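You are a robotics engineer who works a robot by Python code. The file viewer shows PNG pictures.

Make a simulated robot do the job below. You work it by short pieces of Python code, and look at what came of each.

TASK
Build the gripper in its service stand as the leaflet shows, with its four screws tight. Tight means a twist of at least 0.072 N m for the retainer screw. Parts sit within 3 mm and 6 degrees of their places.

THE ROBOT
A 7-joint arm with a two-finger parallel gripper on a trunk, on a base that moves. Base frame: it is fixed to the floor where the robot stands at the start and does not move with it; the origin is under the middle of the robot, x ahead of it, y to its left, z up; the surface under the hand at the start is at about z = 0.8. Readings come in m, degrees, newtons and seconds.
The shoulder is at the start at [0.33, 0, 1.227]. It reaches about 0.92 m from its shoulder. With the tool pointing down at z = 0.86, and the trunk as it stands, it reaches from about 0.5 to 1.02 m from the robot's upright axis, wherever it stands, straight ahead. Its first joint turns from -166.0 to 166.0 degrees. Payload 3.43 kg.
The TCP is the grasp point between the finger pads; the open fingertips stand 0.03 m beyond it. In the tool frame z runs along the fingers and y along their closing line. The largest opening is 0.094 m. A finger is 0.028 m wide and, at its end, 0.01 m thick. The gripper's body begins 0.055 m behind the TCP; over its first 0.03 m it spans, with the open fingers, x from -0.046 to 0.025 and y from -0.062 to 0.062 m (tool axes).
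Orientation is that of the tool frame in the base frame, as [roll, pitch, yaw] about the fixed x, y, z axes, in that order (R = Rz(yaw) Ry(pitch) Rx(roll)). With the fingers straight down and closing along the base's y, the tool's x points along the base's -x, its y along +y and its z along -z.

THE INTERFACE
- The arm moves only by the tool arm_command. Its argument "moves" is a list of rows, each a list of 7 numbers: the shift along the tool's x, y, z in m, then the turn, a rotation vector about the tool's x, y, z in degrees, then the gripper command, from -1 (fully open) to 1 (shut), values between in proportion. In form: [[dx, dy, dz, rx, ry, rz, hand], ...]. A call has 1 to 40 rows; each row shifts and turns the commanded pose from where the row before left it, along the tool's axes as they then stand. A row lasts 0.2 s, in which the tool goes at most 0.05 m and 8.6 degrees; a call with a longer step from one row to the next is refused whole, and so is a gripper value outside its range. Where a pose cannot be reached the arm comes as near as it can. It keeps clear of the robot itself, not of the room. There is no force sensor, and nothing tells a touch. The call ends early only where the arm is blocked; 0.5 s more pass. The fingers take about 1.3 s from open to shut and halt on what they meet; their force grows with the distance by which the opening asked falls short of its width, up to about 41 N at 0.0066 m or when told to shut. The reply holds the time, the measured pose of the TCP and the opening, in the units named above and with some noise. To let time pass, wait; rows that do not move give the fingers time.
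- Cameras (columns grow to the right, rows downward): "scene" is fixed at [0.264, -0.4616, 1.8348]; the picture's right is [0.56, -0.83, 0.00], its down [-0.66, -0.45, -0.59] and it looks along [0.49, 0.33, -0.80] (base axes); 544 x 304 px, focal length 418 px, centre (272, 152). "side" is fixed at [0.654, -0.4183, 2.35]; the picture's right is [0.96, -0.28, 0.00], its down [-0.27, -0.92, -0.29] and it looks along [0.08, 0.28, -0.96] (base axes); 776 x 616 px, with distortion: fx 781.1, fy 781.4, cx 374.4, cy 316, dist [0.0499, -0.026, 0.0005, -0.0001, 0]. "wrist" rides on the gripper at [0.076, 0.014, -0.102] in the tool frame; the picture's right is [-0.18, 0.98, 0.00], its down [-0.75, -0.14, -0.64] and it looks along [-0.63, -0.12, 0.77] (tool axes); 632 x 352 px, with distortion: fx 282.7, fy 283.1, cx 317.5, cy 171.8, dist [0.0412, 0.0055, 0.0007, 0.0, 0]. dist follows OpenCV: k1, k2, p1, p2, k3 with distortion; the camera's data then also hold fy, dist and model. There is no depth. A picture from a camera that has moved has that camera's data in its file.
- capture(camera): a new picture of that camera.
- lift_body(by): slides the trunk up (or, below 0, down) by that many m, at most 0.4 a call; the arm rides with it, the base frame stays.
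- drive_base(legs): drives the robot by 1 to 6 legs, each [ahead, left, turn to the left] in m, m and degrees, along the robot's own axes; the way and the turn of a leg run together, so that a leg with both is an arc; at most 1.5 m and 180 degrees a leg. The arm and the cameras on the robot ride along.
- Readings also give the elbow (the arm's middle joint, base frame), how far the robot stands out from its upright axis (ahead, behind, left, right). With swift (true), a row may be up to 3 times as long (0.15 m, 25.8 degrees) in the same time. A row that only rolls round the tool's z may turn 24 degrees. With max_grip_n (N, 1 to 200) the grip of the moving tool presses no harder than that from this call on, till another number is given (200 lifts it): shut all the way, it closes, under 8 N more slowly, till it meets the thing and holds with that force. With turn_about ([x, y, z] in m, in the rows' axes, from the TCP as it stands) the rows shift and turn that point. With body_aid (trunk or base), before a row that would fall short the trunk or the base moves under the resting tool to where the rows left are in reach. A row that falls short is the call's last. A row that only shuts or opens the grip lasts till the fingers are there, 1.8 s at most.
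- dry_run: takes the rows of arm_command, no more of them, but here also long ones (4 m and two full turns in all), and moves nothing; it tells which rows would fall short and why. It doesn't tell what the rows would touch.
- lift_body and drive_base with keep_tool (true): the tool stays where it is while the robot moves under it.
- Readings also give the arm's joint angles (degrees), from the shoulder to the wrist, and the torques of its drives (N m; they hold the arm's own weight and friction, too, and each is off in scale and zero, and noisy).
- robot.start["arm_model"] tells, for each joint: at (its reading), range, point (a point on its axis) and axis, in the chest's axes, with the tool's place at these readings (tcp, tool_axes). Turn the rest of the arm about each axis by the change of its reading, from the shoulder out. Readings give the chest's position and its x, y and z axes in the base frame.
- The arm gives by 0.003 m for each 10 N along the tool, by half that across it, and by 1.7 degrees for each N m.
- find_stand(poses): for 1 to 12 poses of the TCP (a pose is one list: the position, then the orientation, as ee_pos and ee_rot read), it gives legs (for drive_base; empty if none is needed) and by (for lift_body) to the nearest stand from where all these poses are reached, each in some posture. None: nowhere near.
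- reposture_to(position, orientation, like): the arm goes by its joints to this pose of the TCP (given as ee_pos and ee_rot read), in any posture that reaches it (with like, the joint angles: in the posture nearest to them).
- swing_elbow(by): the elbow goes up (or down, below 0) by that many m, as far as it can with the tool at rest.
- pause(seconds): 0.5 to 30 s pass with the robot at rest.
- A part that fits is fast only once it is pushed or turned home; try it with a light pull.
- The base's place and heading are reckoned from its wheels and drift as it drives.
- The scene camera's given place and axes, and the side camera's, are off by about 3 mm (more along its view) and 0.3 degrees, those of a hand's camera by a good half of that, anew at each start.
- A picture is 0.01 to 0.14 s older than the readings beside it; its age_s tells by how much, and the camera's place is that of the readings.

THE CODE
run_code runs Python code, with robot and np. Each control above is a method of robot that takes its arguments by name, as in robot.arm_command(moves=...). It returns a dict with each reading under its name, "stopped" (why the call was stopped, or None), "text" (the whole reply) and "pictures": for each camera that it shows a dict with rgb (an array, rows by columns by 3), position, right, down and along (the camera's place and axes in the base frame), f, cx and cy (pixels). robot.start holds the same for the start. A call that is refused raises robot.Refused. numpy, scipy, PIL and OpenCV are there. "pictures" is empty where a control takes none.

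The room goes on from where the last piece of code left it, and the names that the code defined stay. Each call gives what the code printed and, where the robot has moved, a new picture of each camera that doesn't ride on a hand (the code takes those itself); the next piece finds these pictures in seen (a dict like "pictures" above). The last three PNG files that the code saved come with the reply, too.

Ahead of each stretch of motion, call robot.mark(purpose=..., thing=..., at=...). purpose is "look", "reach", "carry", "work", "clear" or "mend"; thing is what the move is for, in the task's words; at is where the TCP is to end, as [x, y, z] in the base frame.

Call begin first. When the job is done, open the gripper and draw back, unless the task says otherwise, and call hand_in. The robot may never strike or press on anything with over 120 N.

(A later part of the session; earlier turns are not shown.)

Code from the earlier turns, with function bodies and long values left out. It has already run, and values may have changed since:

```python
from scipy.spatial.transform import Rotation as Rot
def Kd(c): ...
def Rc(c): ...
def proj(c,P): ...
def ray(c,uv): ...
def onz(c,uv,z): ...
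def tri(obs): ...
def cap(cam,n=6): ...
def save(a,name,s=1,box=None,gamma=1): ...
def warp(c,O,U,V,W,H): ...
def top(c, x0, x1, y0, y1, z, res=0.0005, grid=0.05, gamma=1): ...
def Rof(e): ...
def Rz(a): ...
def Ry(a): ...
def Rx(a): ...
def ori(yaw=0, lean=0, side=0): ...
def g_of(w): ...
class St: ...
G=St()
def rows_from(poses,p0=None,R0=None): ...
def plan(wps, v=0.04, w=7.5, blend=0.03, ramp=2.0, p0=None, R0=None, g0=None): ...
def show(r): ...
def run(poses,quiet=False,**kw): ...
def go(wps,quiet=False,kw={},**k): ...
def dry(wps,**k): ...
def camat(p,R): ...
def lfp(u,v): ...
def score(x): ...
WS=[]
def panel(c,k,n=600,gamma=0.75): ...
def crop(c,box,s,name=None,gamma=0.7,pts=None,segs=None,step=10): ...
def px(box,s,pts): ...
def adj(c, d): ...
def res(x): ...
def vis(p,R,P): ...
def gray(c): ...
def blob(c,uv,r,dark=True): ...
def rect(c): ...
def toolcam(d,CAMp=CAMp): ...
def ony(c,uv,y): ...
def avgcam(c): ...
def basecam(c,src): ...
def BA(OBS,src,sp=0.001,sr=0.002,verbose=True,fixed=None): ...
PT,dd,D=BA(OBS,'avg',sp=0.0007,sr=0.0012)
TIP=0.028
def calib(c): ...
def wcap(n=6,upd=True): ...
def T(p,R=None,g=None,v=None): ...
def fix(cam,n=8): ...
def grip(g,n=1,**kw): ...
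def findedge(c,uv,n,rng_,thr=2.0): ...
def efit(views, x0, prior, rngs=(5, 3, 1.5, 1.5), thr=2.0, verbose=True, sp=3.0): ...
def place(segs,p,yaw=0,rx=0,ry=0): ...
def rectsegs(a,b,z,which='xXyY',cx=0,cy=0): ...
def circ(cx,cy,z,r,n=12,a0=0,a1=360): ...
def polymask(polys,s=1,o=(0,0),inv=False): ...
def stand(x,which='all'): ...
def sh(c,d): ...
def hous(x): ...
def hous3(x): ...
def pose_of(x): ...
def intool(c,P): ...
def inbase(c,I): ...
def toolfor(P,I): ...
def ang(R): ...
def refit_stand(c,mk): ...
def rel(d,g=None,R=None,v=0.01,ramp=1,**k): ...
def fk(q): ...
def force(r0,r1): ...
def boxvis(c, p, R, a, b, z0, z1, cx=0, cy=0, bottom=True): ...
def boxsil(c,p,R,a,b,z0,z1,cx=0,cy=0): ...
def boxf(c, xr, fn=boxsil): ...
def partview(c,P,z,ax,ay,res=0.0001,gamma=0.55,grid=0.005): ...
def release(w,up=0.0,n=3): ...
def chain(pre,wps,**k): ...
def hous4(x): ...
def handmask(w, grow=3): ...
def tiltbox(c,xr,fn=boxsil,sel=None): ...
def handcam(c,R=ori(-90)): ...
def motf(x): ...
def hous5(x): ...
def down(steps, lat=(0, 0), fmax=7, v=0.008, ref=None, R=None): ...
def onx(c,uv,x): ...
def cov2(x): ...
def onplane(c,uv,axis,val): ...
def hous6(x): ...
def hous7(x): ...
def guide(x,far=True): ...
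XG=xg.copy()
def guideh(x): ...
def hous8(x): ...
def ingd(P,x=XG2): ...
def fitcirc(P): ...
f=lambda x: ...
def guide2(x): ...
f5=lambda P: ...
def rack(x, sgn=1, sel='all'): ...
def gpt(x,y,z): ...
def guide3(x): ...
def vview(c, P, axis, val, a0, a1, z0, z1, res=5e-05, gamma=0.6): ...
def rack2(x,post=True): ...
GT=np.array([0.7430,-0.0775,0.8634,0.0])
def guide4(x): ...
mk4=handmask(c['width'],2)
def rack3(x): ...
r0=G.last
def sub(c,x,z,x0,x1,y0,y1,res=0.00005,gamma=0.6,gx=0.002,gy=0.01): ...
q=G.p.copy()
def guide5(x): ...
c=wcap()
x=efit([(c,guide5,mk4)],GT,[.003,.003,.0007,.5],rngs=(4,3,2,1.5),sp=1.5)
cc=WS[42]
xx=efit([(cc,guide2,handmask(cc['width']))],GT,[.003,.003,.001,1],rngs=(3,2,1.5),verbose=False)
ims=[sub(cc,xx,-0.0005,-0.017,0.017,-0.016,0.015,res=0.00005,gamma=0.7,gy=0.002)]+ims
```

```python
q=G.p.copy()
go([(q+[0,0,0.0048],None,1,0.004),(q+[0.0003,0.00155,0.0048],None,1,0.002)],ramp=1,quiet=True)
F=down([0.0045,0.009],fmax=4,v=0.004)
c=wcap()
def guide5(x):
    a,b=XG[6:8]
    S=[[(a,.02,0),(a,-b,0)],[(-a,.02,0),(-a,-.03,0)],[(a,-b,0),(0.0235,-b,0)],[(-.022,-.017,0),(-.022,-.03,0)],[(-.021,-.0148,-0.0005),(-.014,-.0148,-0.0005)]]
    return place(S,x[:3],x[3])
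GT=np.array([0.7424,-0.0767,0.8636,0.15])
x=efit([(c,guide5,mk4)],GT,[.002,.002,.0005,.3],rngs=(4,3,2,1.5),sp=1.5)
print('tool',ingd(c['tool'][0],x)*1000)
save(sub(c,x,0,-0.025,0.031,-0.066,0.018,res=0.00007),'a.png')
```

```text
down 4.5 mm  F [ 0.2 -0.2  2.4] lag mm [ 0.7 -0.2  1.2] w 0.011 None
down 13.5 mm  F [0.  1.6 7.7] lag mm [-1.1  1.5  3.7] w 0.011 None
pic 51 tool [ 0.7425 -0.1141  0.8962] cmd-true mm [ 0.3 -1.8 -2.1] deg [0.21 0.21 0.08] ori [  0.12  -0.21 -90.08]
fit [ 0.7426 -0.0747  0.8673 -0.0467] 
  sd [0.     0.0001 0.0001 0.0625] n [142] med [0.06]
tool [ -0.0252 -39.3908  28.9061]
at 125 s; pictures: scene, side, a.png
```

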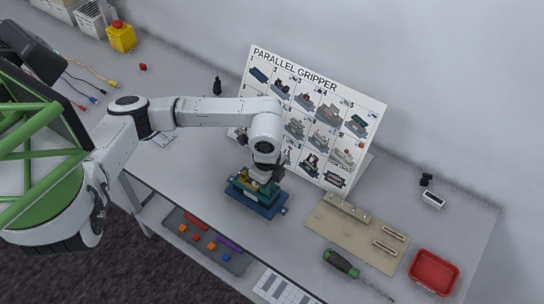

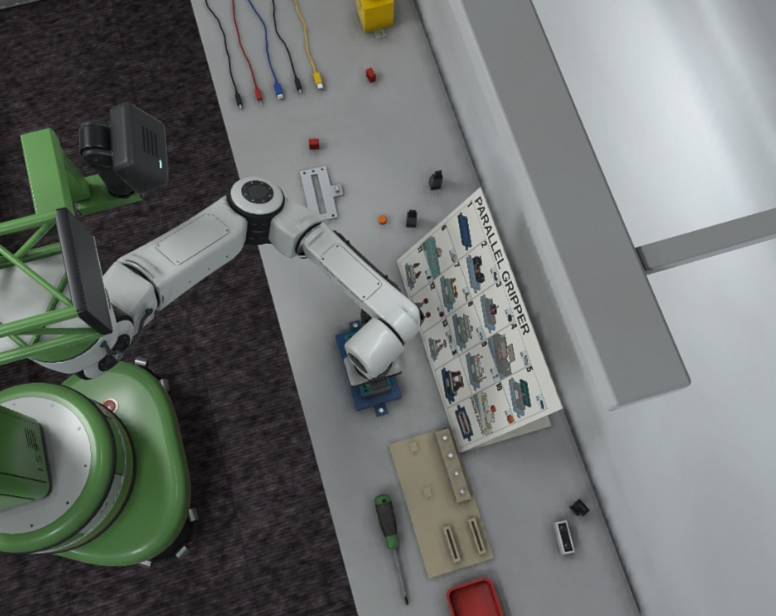

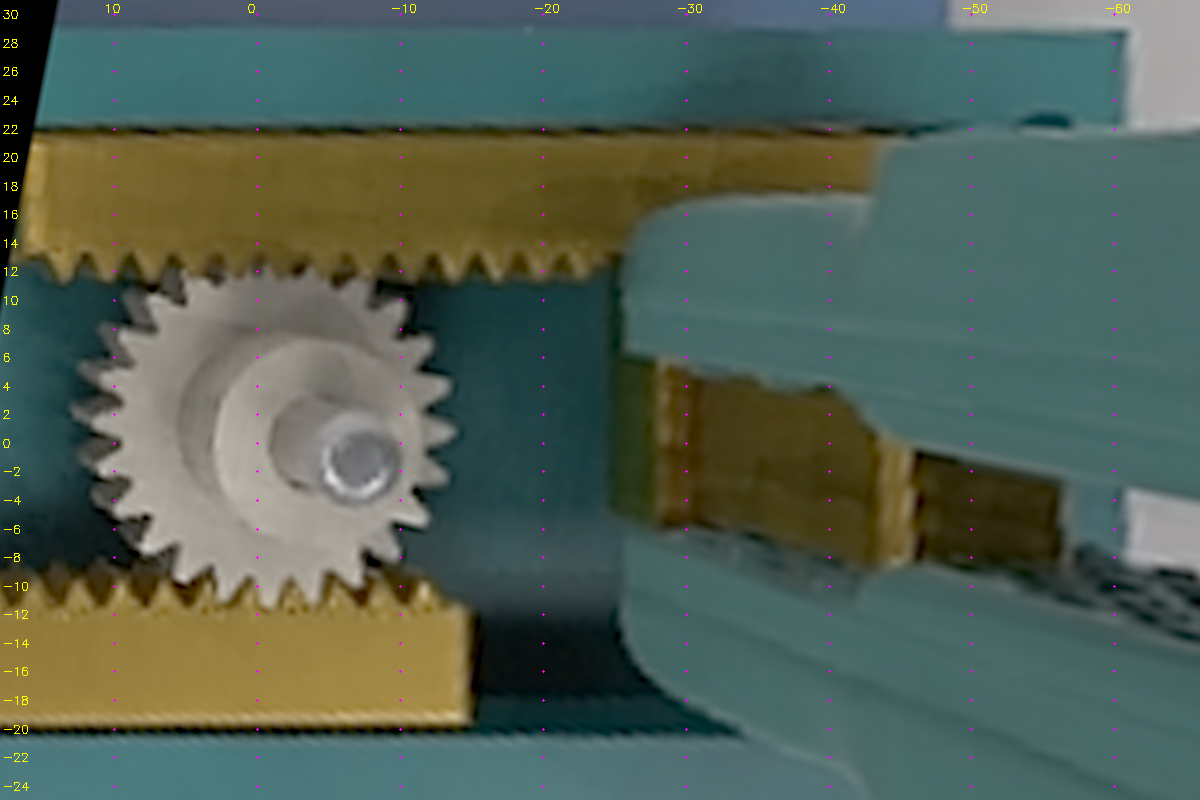

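```python
r1=G.last
go([(G.p+[0,0,0.002],None,1,0.003),(G.p+[-0.0002,-0.0013,0.002],None,1,0.002)],ramp=1,quiet=True); print(force(r0,G.last))
robot.mark(purpose='clear',thing='right rack',at=[0.743,-0.06,0.938])
run(chain(release(0.024,0,3),[(G.p+[0,0,0.024],None,g_of(0.028),0.015),(G.p+[0,0.055,0.042],None,g_of(0.08),0.02)]),quiet=True)
c=wcap(upd=False); cRK=c
xRK=efit([(c,guide2,handmask(c['width']))],GT,[.003,.003,.001,1],rngs=(3,2,1.5)); x=xRK
save(partview(c,(x[:3],Rz(x[3])),-0.0005,0.031,0.064,res=0.00008,gamma=0.8),'a.png')
print(PT['r1'],PT['r2'],PT['r3'],PT['r4'])
```

```text
[0.5 1.2 2.7]
pic 52 tool [ 0.7407 -0.0603  0.9377] cmd-true mm [ 1.9 -1.9  0.4] deg [0.29 0.26 0.12] ori [  0.09  -0.31 -90.12]
fit [ 0.7428 -0.0769  0.8632 -0.0336] 
  sd [0.     0.     0.0001 0.033 ] n [305] med [0.13]
[0.7257 0.267  0.807 ] [0.7455 0.2658 0.8071] [0.7654 0.2646 0.8074] [0.7326 0.3789 0.8062]
at 129 s; pictures: scene, side, a.png
```

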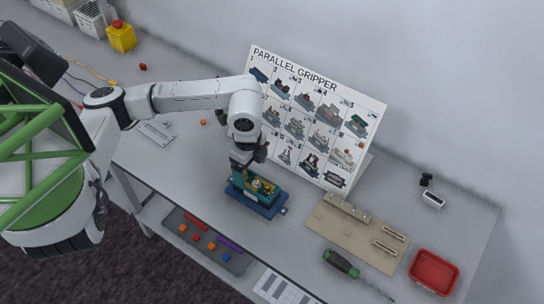

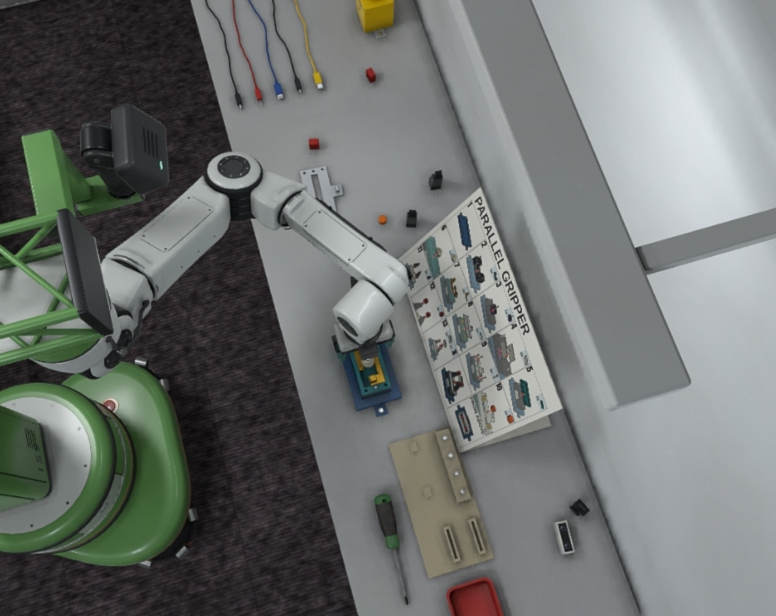

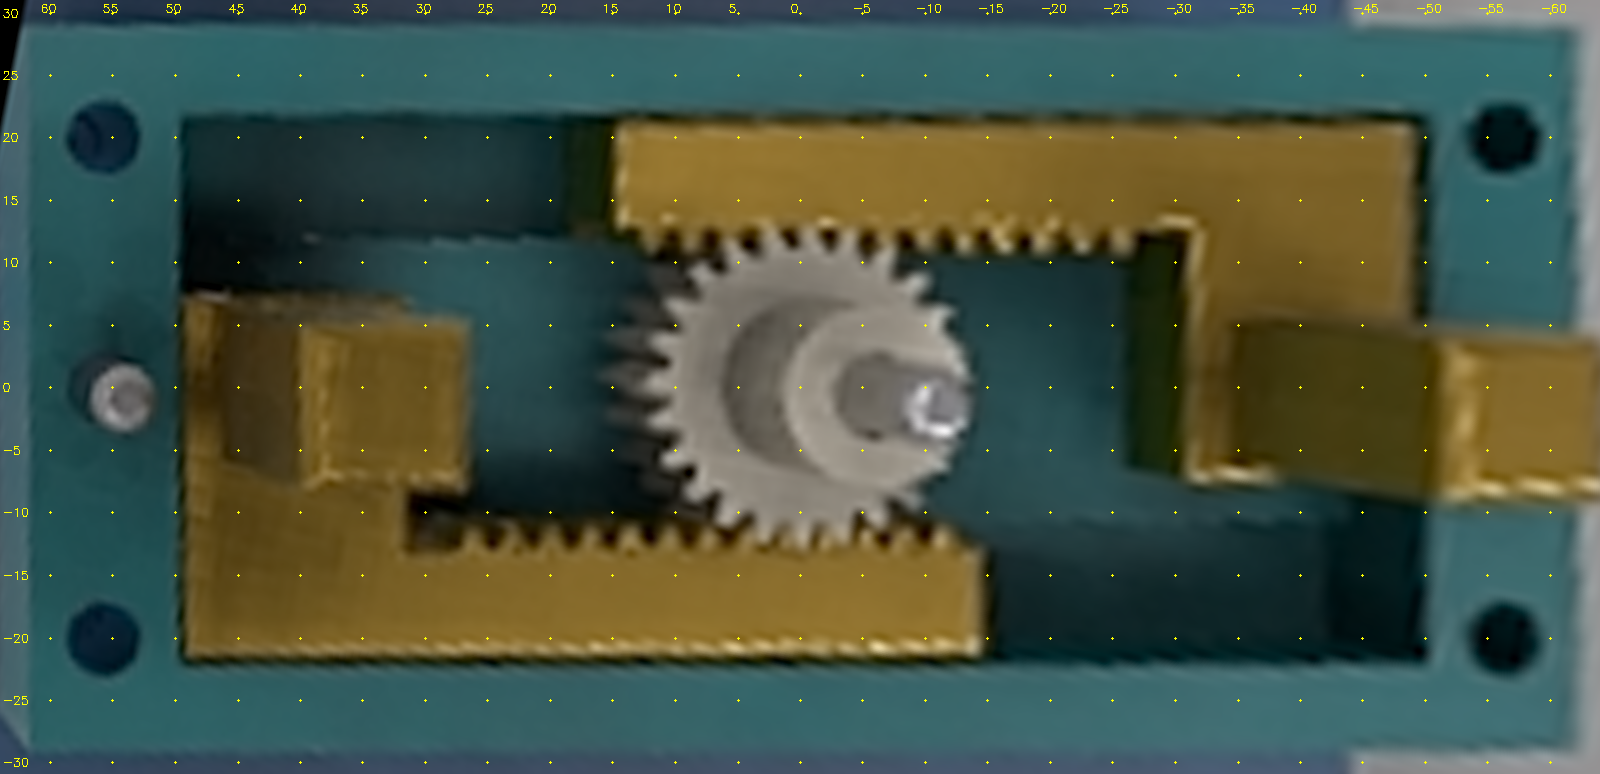

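```python
u=PT['r4']-PT['r1']; ry=np.degrees(np.arctan2(-u[0],u[1])); rc=PT['r2']+Rz(ry)@[0,0.056,0]
G.off=np.array([-0.0003,-0.001,-0.0003]);G.Roff=Rot.from_rotvec([0.25,0.05,0.05],degrees=True).as_matrix()
pg=rc+Rz(ry)@[0,0.030,0]; pg[2]=0.802+TIP
robot.mark(purpose='reach',thing='retainer',at=list(pg))
go([T(pg+[-0.002,-0.05,0.09],ori(-90+ry),g_of(0.08)),T(pg+[0,-0.003,0.06],ori(-90+ry),g_of(0.08),0.025)])
c=wcap()
def retn(x,far=True):
    a,b,h,r,sa,sb=x[6:12]
    S=[[(-a,b,0),(-a,-b if far else 0,0)],[(a,b,0),(a,0.014,0)]]+rectsegs(a,b,-h,'Y')+rectsegs(sa,sb,0,'Y')+[[(sa,sb,0),(sa,-sb if far else 0,0)],[(-sa,sb,0),(-sa,-sb if far else 0,0)]]
    for sy in((-1,1) if far else (1,)):
        for sx in(-1,0,1): S+=circ(sx*0.02,sy*0.056,0,r,8)
    if far: S+=rectsegs(a,b,0,'y')
    return place(S,x[:3],*x[3:6])
xt=efit([(c,retn,handmask(c['width']))],[rc[0],rc[1],0.8065,ry,0,0,0.029,0.062,0.005,0.0031,0.008,0.049],[.003,.003,.002,1,.2,.2,.0002,.0003,.001,.0005,.001,.002],rngs=(4,3,2,1.5))
crop(c,(220,0,440,220),4.5,'a.png',step=20,gamma=1,segs=retn(xt))
```

```text
t 132.6 pos [0.7496 0.3475 0.8883] err mm [-0.9 -0.2 -1.4] rot err [-0.14  0.14 -0.1 ] w 0.0797 stop None
   q [-81.2, 72.9, 88.5, 75.6, -72.9, -87.4, 99.0] tq [0.25, 16.68, -8.37, 4.13, -0.71, -0.26, 0.12]
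pic 53 tool [0.7504 0.3484 0.8885] cmd-true mm [ 0.2 -0.7  1.2] deg [ 0.21 -0.09  0.08] ori [ -0.08   0.14 -93.59]
fit [ 0.7488  0.3214  0.8063 -3.5735  0.0021  0.0806  0.0289  0.0616  0.0021  0.0032  0.0077  0.0482] 
  sd [0.     0.0001 0.0003 0.0417 0.1487 0.1625 0.0001 0.0001 0.0006 0.     0.     0.0001] n [261] med [0.07]
at 133 s; pictures: scene, side, a.png
```

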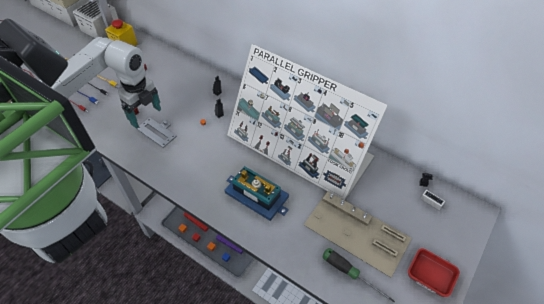

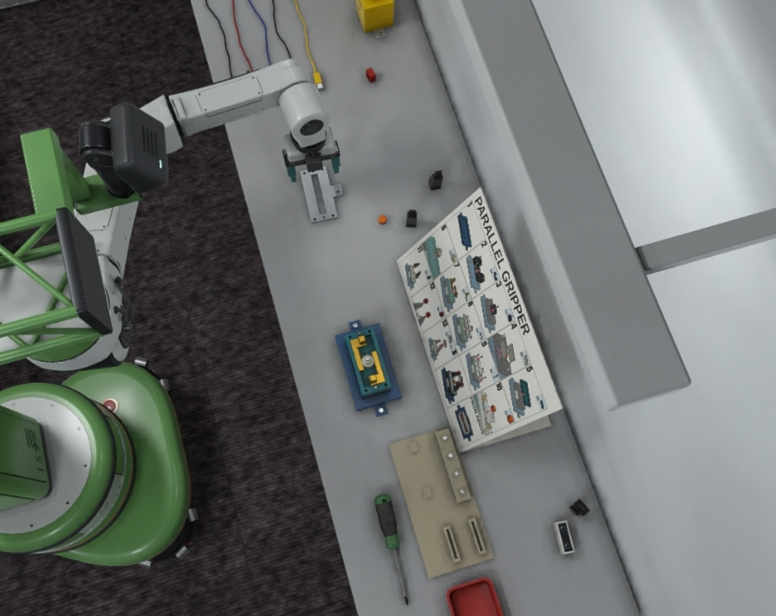

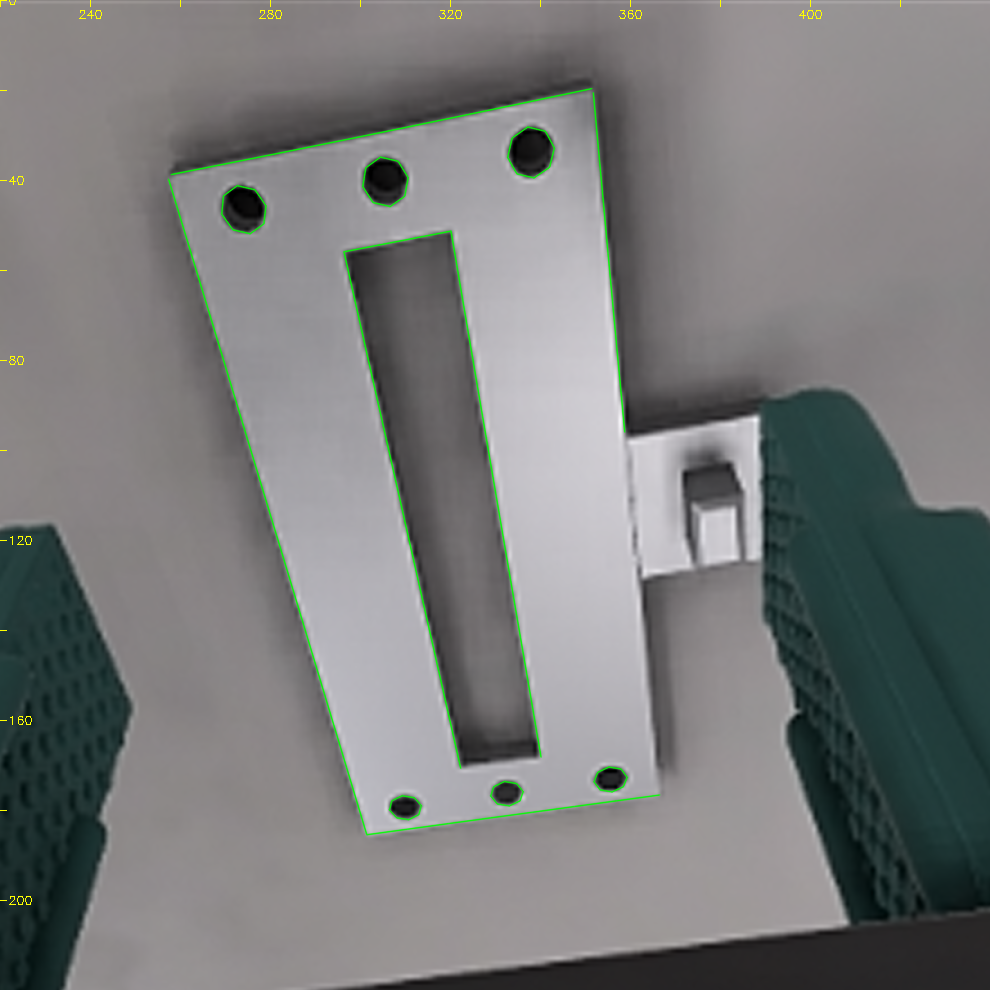

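```python
XT=xt.copy()
pg=xt[:3]+Rz(xt[3])@[0,0.029,0]; pg[2]=xt[2]-0.0045+TIP
go([T(pg+[0,0,0.012],ori(-90+xt[3]),g_of(0.07)),T(pg,None,g_of(0.07),0.008)],v=0.022,quiet=True)
print(force(G.log[-2][3],G.last))
grip(1)
c=wcap(); hcm=handcam(c)
def retnh(x):
    a,b,h,r,sa,sb=XT[6:12]
    S=[[(-a,b,0),(-a,0.046,0)],[(a,b,0),(a,0.046,0)]]+rectsegs(a,b,0,'Y')+rectsegs(sa,sb,0,'Y')+[[(sa,sb,0),(sa,-0.02,0)],[(-sa,sb,0),(-sa,-0.02,0)]]
    for sx in(-1,0,1): S+=circ(sx*0.02,0.056,0,r,8)
    return place(S,x[:3],*x[3:6])
xi=efit([(hcm,retnh,None)],[0,-0.029,-0.0235,0,0,0],[.0005,.003,.001,.3,.3,.3],rngs=(4,3,2,1.5))
It=intool(hcm,pose_of(xi))
crop(hcm,(210,30,430,220),4,'a.png',step=20,gamma=1,segs=retnh(xi))
```

```text
[-2.8 -0.2  2.8]
t 135.6 pos [0.7501 0.3498 0.8305] err mm [-0.7  0.2 -0.5] rot err [-0.02 -0.02 -0.11] w 0.0572 stop None
   q [-80.4, 69.0, 91.2, 71.1, -70.2, -82.2, 101.3] tq [0.94, 16.86, -7.64, 4.41, -0.55, -0.12, 0.02]
pic 54 tool [0.7507 0.3506 0.8312] cmd-true mm [ 0.1 -1.  -0.2] deg [0.05 0.02 0.12] ori [  0.2    0.05 -93.61]
fit [-0.     -0.0288 -0.0241  0.198  -0.2281  0.0083] 
  sd [0.0001 0.0001 0.0003 0.0635 0.2534 0.2283] n [164] med [0.1]
at 136 s; pictures: scene, side, a.png
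```

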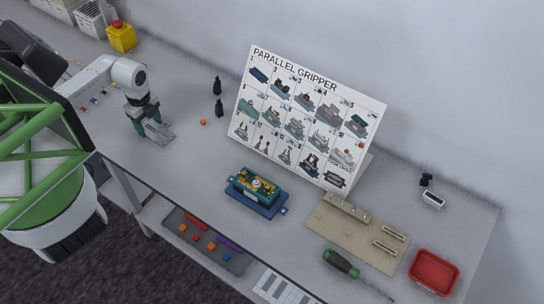

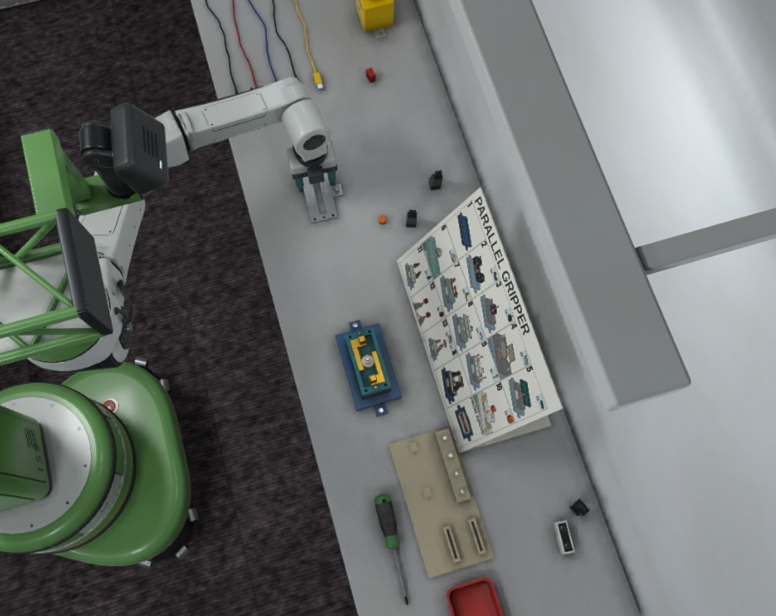

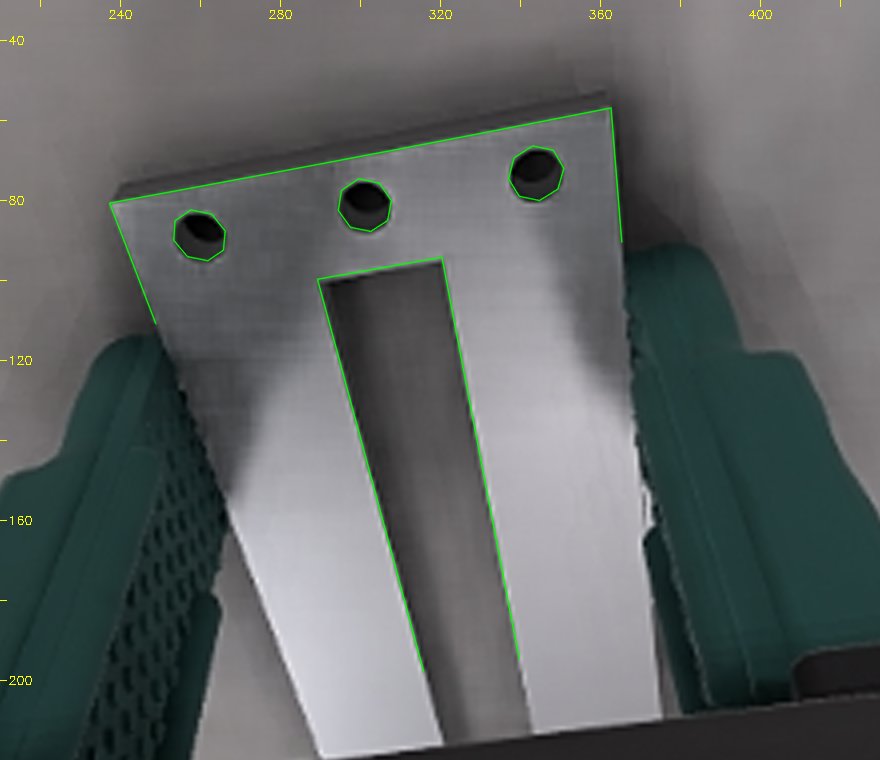

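```python
p0=G.p.copy(); G.off=np.array([0.0,-0.0012,-0.0005]);G.Roff=Rot.from_rotvec([0.2,0.1,0.08],degrees=True).as_matrix()
GT=np.array([0.7427,-0.0769,0.8635,0.05])
p,R=toolfor((gpt(0,0,0.0205+0.005+0.006),Rz(GT[3])),It)
robot.mark(purpose='carry',thing='retainer',at=[p[0],p[1],p[2]-0.0255])
go([(p0+[0,0,0.012],None,1,0.008),(p0+[0,-0.01,0.05],None,1,0.025),T([0.745,0.13,0.935],ori(-90),1,0.035),T(p+[0,0.01,0.014],R,1,0.03),T(p,R,1,0.008)])
c=wcap(); hcm=handcam(c)
xi2=efit([(hcm,retnh,None)],xi,[.001,.002,.001,.5,1,1],rngs=(4,3,2,1.5))
crop(hcm,(210,0,430,220),4.5,'a.png',step=20,gamma=0.8,segs=retnh(xi2))
```

```text
t 139.9 pos [ 0.7407 -0.0489  0.9174] err mm [-2.1  0.5 -1.4] rot err [-0.23  0.01  0.17] w 0.0572 stop None
   q [-49.5, 68.5, 88.2, 107.4, -69.8, -98.1, 33.7] tq [1.55, 12.34, -8.85, 3.62, -0.83, -0.19, 0.17]
pic 55 tool [ 0.7412 -0.0488  0.9181] cmd-true mm [ 1.6 -0.5  0.6] deg [ 0.25  0.1  -0.19] ori [  0.15   0.13 -89.88]
fit [-0.0001 -0.029  -0.0239  0.2046 -0.4756 -0.0944] 
  sd [0.0001 0.0001 0.0004 0.0916 0.4549 0.3677] n [162] med [0.17]
at 140 s; pictures: scene, side, a.png
```

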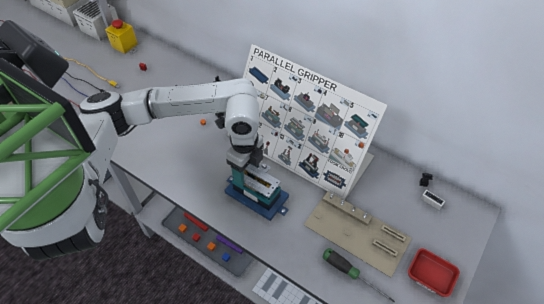

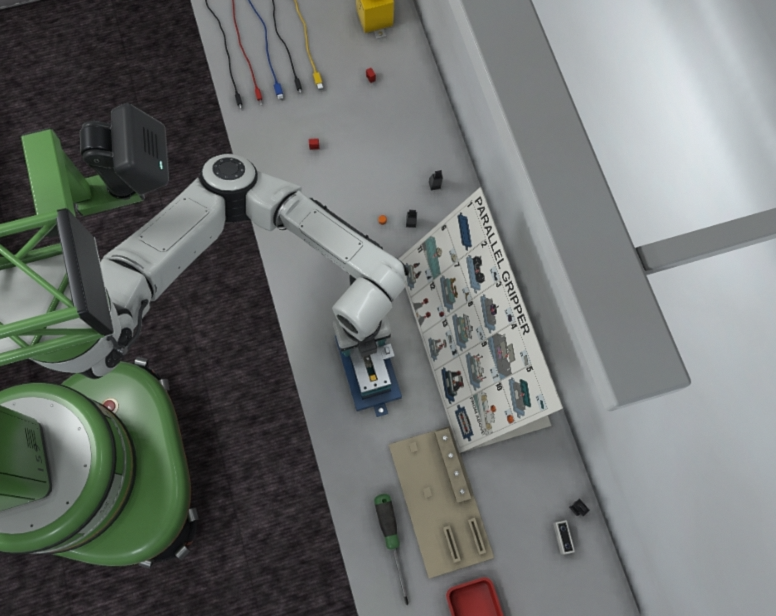

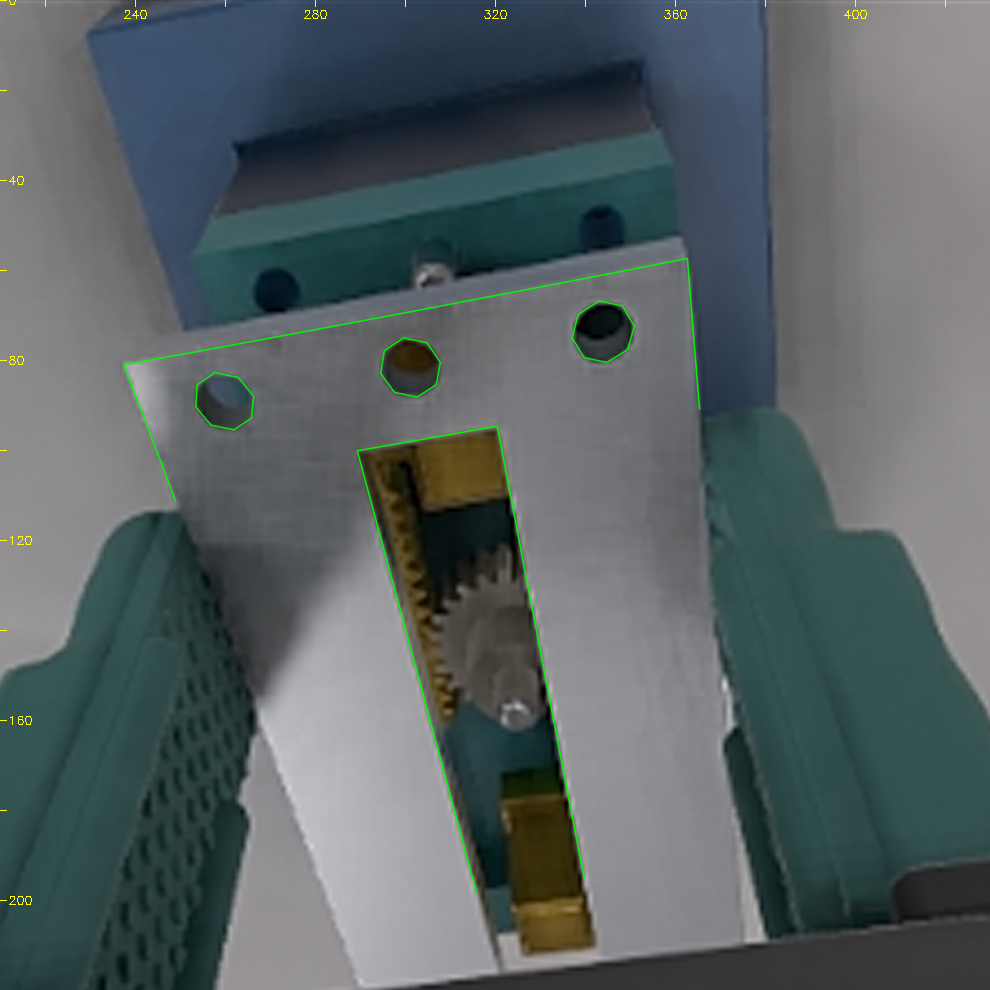

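```python
def guide6(x):
    a,b=XG[6:8]
    S=rectsegs(a,b,0,'Y')+rectsegs(a,b,-0.016,'Y')+[[(a,b,0),(a,0.053,0)],[(-a,b,0),(-a,0.053,0)],[(a,b,0),(a,b,-.016)],[(-a,b,0),(-a,b,-.016)]]
    for sx in(-1,1): S+=circ(sx*0.02,0.056,0,0.0031,6,0,180)
    S+=[[(-.0063,-.0345,.001),(-.0063,-.0345,.018)],[(-.0063,-.035,.019),(-.0063,-.046,.019)]]
    return place(S,x[:3],x[3])
m9=polymask([[(200,0),(400,0),(400,55),(362,51),(238,74),(200,80)],[(315,170),(327,170),(332,212),(322,212)]])
x=efit([(c,guide6,m9)],GT,[.003,.003,.0007,.3],rngs=(3,2,1.5),sp=2)
Pn=inbase(c,It); print('retainer in guide',ingd(Pn[0],x)*1000,ang(Pn[1]),x[3])
print('pin top',ingd(onz(c,[[306,61.3]],x[2]+0.0045),x)*1000)
crop(c,(230,10,380,220),4.5,'a.png',step=20,gamma=0.8,segs=guide6(x))
```

```text
fit [ 0.7426 -0.0775  0.8636 -0.1072] 
  sd [0.0001 0.0001 0.0003 0.0521] n [152] med [0.22]
retainer in guide [-1.4141 -0.1411 30.3276] [-0.05 -0.    0.32] -0.1072389346753876
pin top [[-0.3337 55.9395  4.5   ]]
at 140 s; pictures: a.png
```

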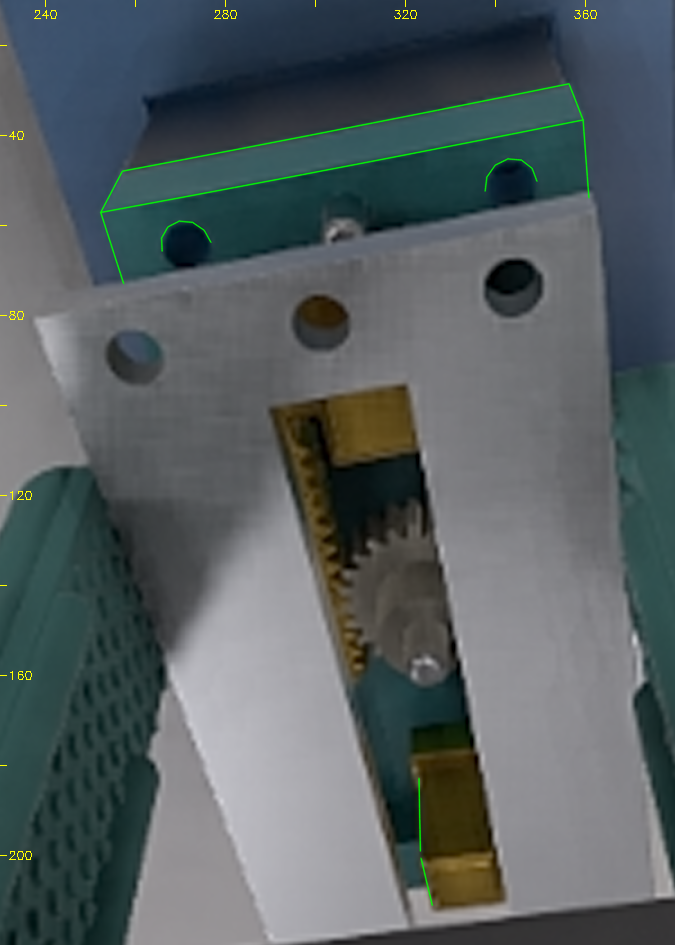

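```python
r0=G.last
F=down([0.0125],lat=(0.00125+0.00017,0.0001),R=Rz(-0.35)@G.R,fmax=4,v=0.006)
c=wcap()
x=efit([(c,guide6,m9)],GT,[.003,.003,.0007,.3],rngs=(3,2,1.5),sp=2)
Pn=inbase(c,It); print('retainer in guide',ingd(Pn[0],x)*1000,ang(Pn[1]),x[3])
crop(c,(230,10,380,220),4.5,'a.png',step=20,gamma=0.8,segs=guide6(x))
```

```text
down 12.5 mm  F [ 0.8 -0.3 -1.1] lag mm [ 1.8 -0.   0.7] w 0.0572 None
pic 56 tool [ 0.7442 -0.0487  0.9063] cmd-true mm [ 0.  -0.5  0. ] deg [ 0.17  0.09 -0.08] ori [  0.2    0.2  -90.34]
fit [ 0.7431 -0.0772  0.8634 -0.0804] 
  sd [0.0001 0.0001 0.0003 0.0696] n [135] med [0.24]
retainer in guide [ 0.8382 -0.2086 18.6342] [ 0.03  0.01 -0.14] -0.08036706290516267
at 141 s; pictures: scene, side, a.png
```

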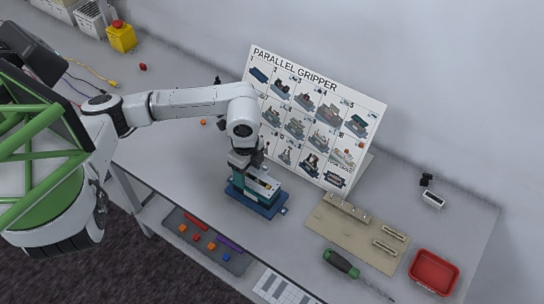

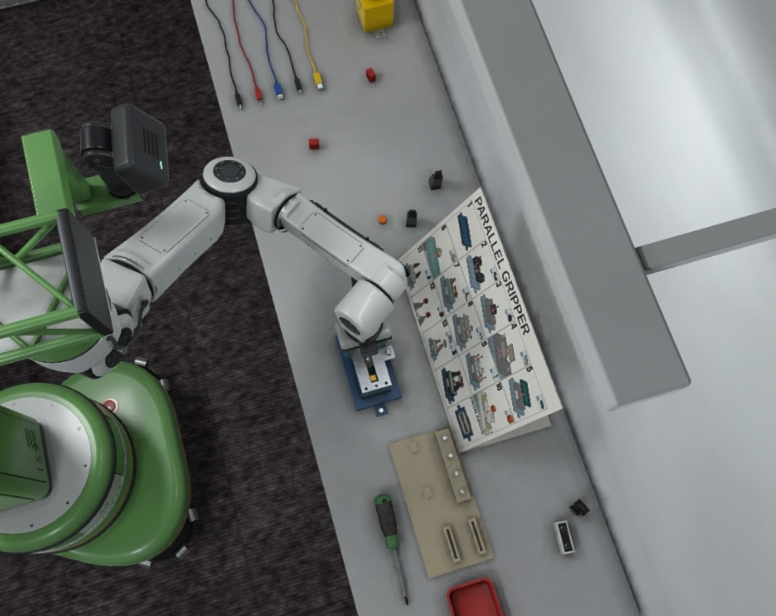

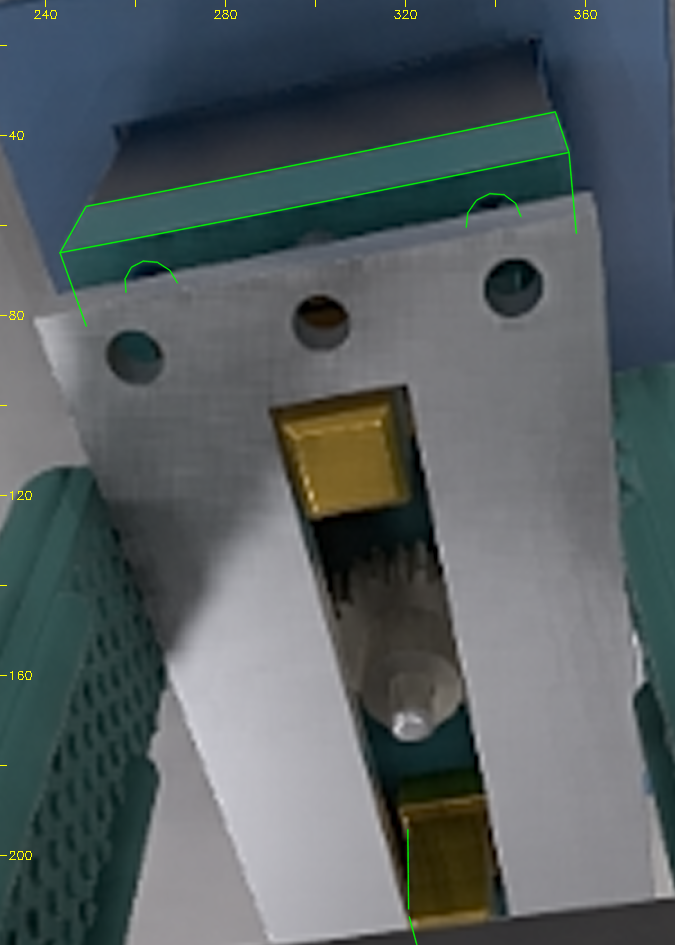

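```python
F=down([0.0055,0.0045,0.0045],lat=(-0.0009,0.0002),fmax=3.5,v=0.004,ref=None)
c=wcap()
x=efit([(c,guide6,m9)],GT,[.003,.003,.0007,.3],rngs=(3,2,1.5),sp=2)
Pn=inbase(c,It); print('retainer in guide',ingd(Pn[0],x)*1000,ang(Pn[1]),x[3])
crop(c,(220,10,390,220),4.5,'a.png',step=20,gamma=0.8)
```

```text
down 5.5 mm  F [ 0.6  0.2 -0.7] lag mm [-0.5  0.   1.7] w 0.0572 None
down 10.0 mm  F [-0.1 -0.2 -1. ] lag mm [-0.4  0.1  0.9] w 0.0572 None
down 14.5 mm  F [0.9 1.3 4.4] lag mm [ 0.9 -1.1  2.6] w 0.0572 None
pic 57 tool [ 0.7432 -0.0489  0.894 ] cmd-true mm [ 0.1 -0.2 -2.2] deg [ 0.26  0.2  -0.14] ori [  0.22   0.05 -90.28]
fit [ 0.7432 -0.0779  0.8643  0.0209] 
  sd [0.0001 0.0001 0.0004 0.0882] n [65] med [0.07]
retainer in guide [-0.1593  0.2145  5.4764] [-0.06 -0.1  -0.08] 0.020876701463107883
at 143 s; pictures: scene, side, a.png
```

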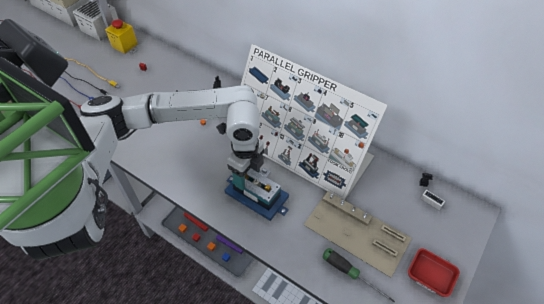

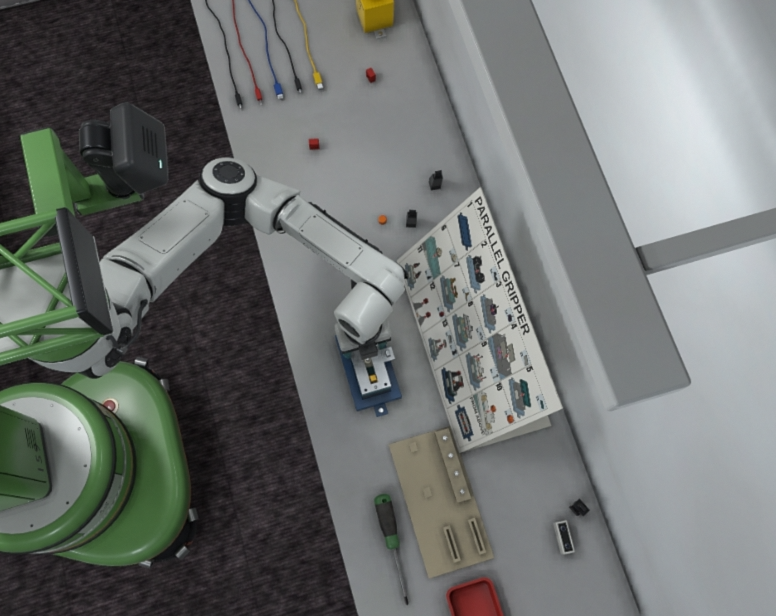

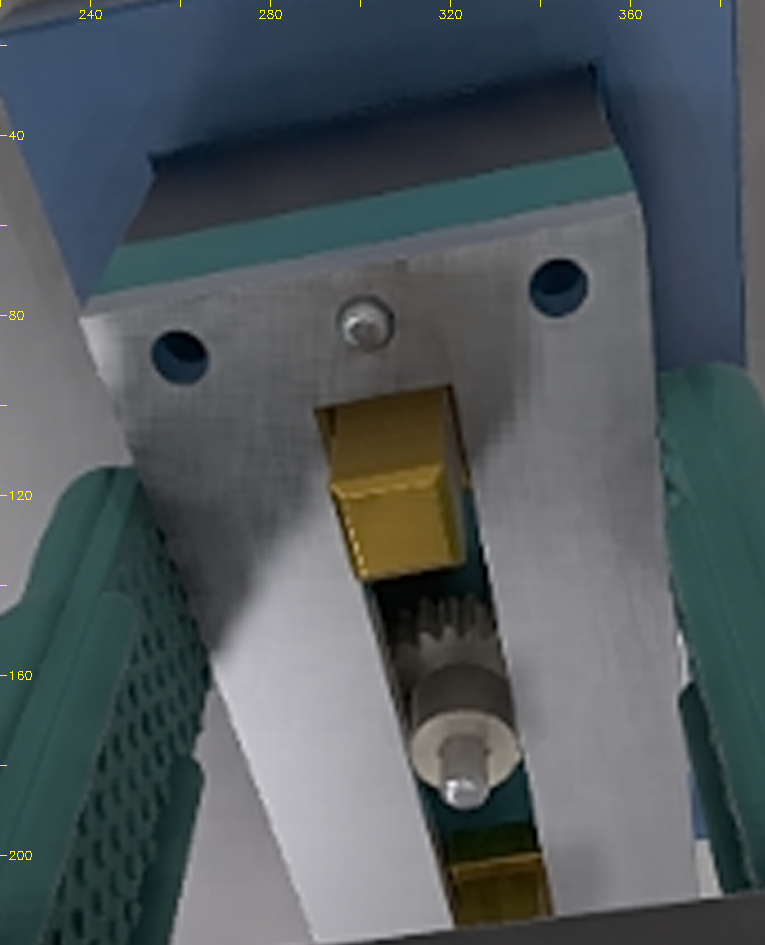

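```python
robot.mark(purpose='clear',thing='retainer',at=[0.743,-0.055,0.935])
run(chain(release(0.068,0.002,3),[(G.p+[0,-0.002,0.025],None,g_of(0.074),0.015),(G.p+[0,-0.008,0.044],None,g_of(0.08),0.015)]),quiet=True)
c=wcap(upd=False); cRT=c
def retn2(x):
    a,b,h,r,sa,sb=XT[6:12]
    S=[[(-a,b,0),(-a,-b,0)],[(a,b,0),(a,0.014,0)],[(a,-b,0),(a,-0.016,0)]]+rectsegs(a,b,0,'yY')+rectsegs(sa,sb,0,'Y')
    for sy in(-1,1):
        for sx in(-1,1): S+=circ(sx*0.02,sy*0.056,0,r,8)
    return place(S,x[:3],x[3])
xRT=efit([(c,retn2,handmask(c['width']))],np.r_[gpt(0,0,0.006),0],[.003,.003,.001,1],rngs=(3,2,1.5))
save(partview(c,(xRT[:3],Rz(xRT[3])),0,0.05,0.064,res=0.0001,gamma=0.8),'b.png')
G.off=np.array([0.0003,-0.001,0.0]);G.Roff=Rot.from_rotvec([0.2,0.05,0.05],degrees=True).as_matrix()
s1=np.array([0.8451,-0.2583,0.835])
robot.mark(purpose='reach',thing='screw',at=list(s1+[0,-0.009,TIP-0.003]))
go([T(s1+[-0.015,0.015,0.085],ori(-90),g_of(0.03)),T(s1+[0,-0.009,TIP+0.014],ori(-90),g_of(0.026),0.02)])
c=wcap()
crop(c,(275,50,345,130),11,'a.png',gamma=0.8)
```

```text
pic 58 tool [ 0.743  -0.0562  0.936 ] cmd-true mm [ 0.3 -0.8 -0.2] deg [ 0.23  0.14 -0.1 ] ori [  0.2    0.11 -90.32]
fit [ 0.7432 -0.0773  0.8697 -0.1168] 
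  sd [0.     0.0001 0.0001 0.0413] n [178] med [0.12]
t 148.6 pos [ 0.8455 -0.2682  0.8756] err mm [ 0.1  0.1 -1.4] rot err [-0.1   0.15 -0.05] w 0.0259 stop None
   q [-8.9, 69.3, 80.9, 65.1, -67.6, -89.4, 35.4] tq [0.73, 17.27, -6.99, 4.28, -0.88, -0.2, 0.12]
pic 59 tool [ 0.8461 -0.2675  0.8764] cmd-true mm [-0.7 -0.8  0.6] deg [ 0.14 -0.1   0.08] ori [ -0.07   0.16 -90.03]
at 149 s; pictures: scene, side, b.png, a.png
```

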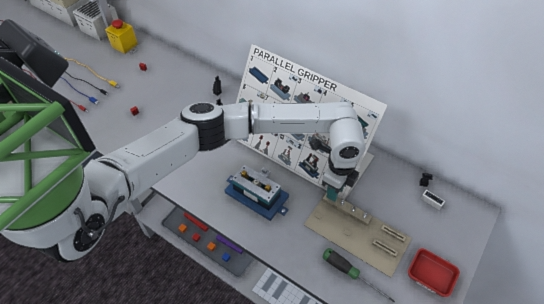

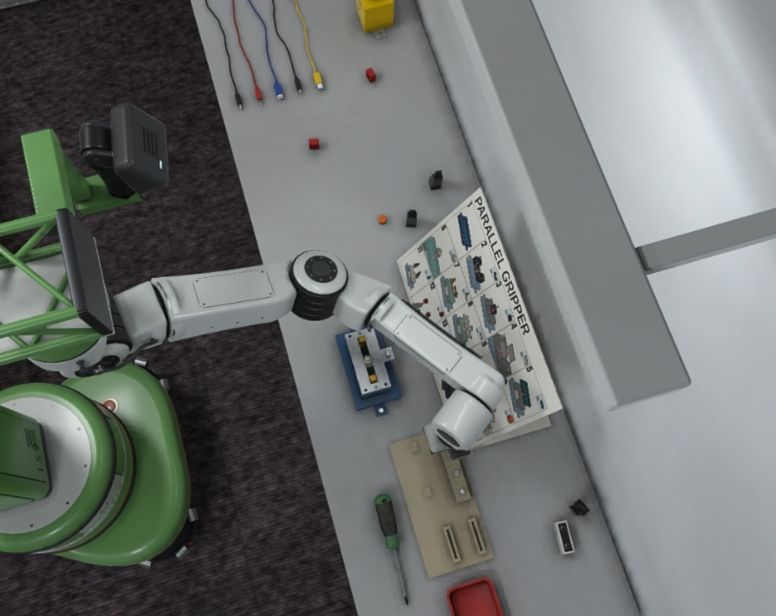

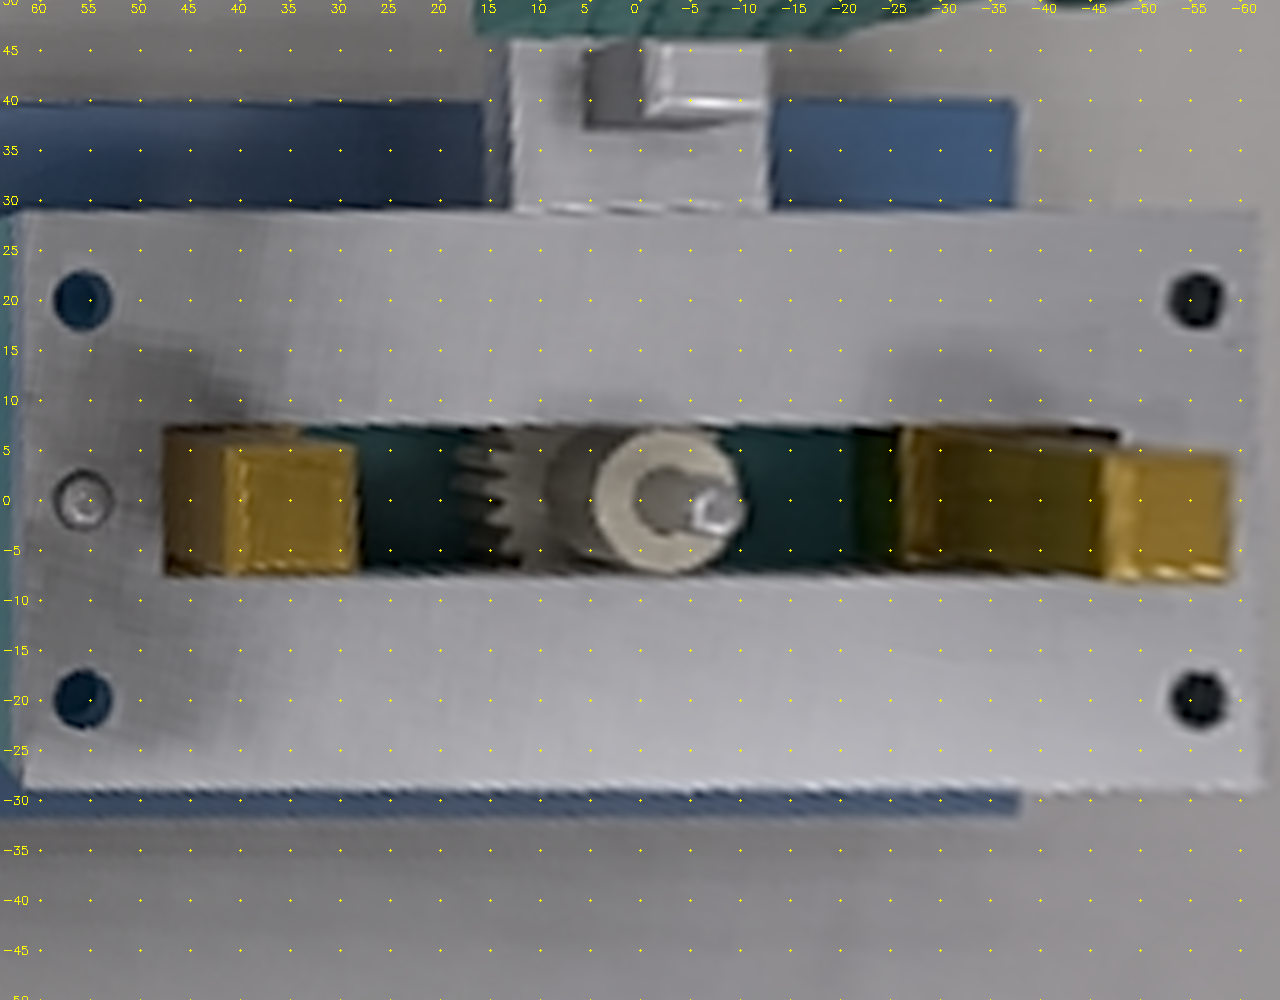

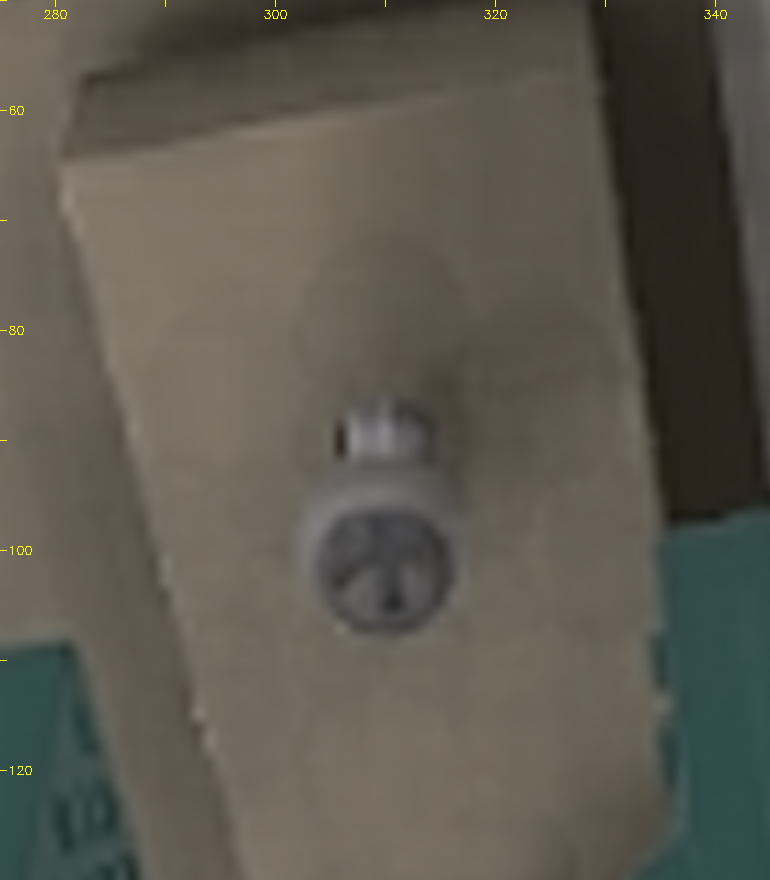

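```python
print(tri([(c,np.array([310,101.8])),(WS[37],np.array([423.3,79.5]))]))
o=onz(c,[[310,101.8]],0.835)[0]; print(o)
E=0.009
pg=np.array([o[0],o[1]-E,0.8305+TIP])
go([T(pg,ori(-90),g_of(0.018))],v=0.01,quiet=True)
grip(1,max_grip_n=25)
cg=wcap(upd=False)
p0=G.p.copy()
robot.mark(purpose='carry',thing='screw',at=[0.763,-0.1333,0.902])
go([(p0+[0,0,0.026],None,1,0.01)],quiet=True)
c=wcap(upd=False)
a=crop(cg,(280,70,340,150),11,None,gamma=0.7);b=crop(c,(280,70,340,150),11,None,gamma=0.7); save(np.hstack([a,b]),'a.png')
```

```text
(array([ 0.8455, -0.26  ,  0.8325]), [array([-0.11, -0.6 ]), array([0.05, 0.64])])
[ 0.8458 -0.2592  0.835 ]
t 150.9 pos [ 0.845  -0.269   0.8588] err mm [-0.1 -0.  -0.3] rot err [ 0.36 -0.1  -0.08] w 0.0083 stop None
   q [-8.4, 67.9, 81.4, 64.0, -66.1, -87.9, 35.6] tq [1.55, 17.03, -7.29, 4.47, -0.79, -0.14, 0.04]
pic 60 tool [ 0.8457 -0.2681  0.8597] cmd-true mm [-0.6 -0.8 -0.5] deg [-0.27  0.17  0.15] ori [  0.53   0.12 -90.06]
pic 61 tool [ 0.8448 -0.2695  0.8854] cmd-true mm [ 0.3  0.5 -0.2] deg [-0.25  0.16  0.12] ori [  0.51   0.1  -90.03]
at 152 s; pictures: scene, side, a.png
```

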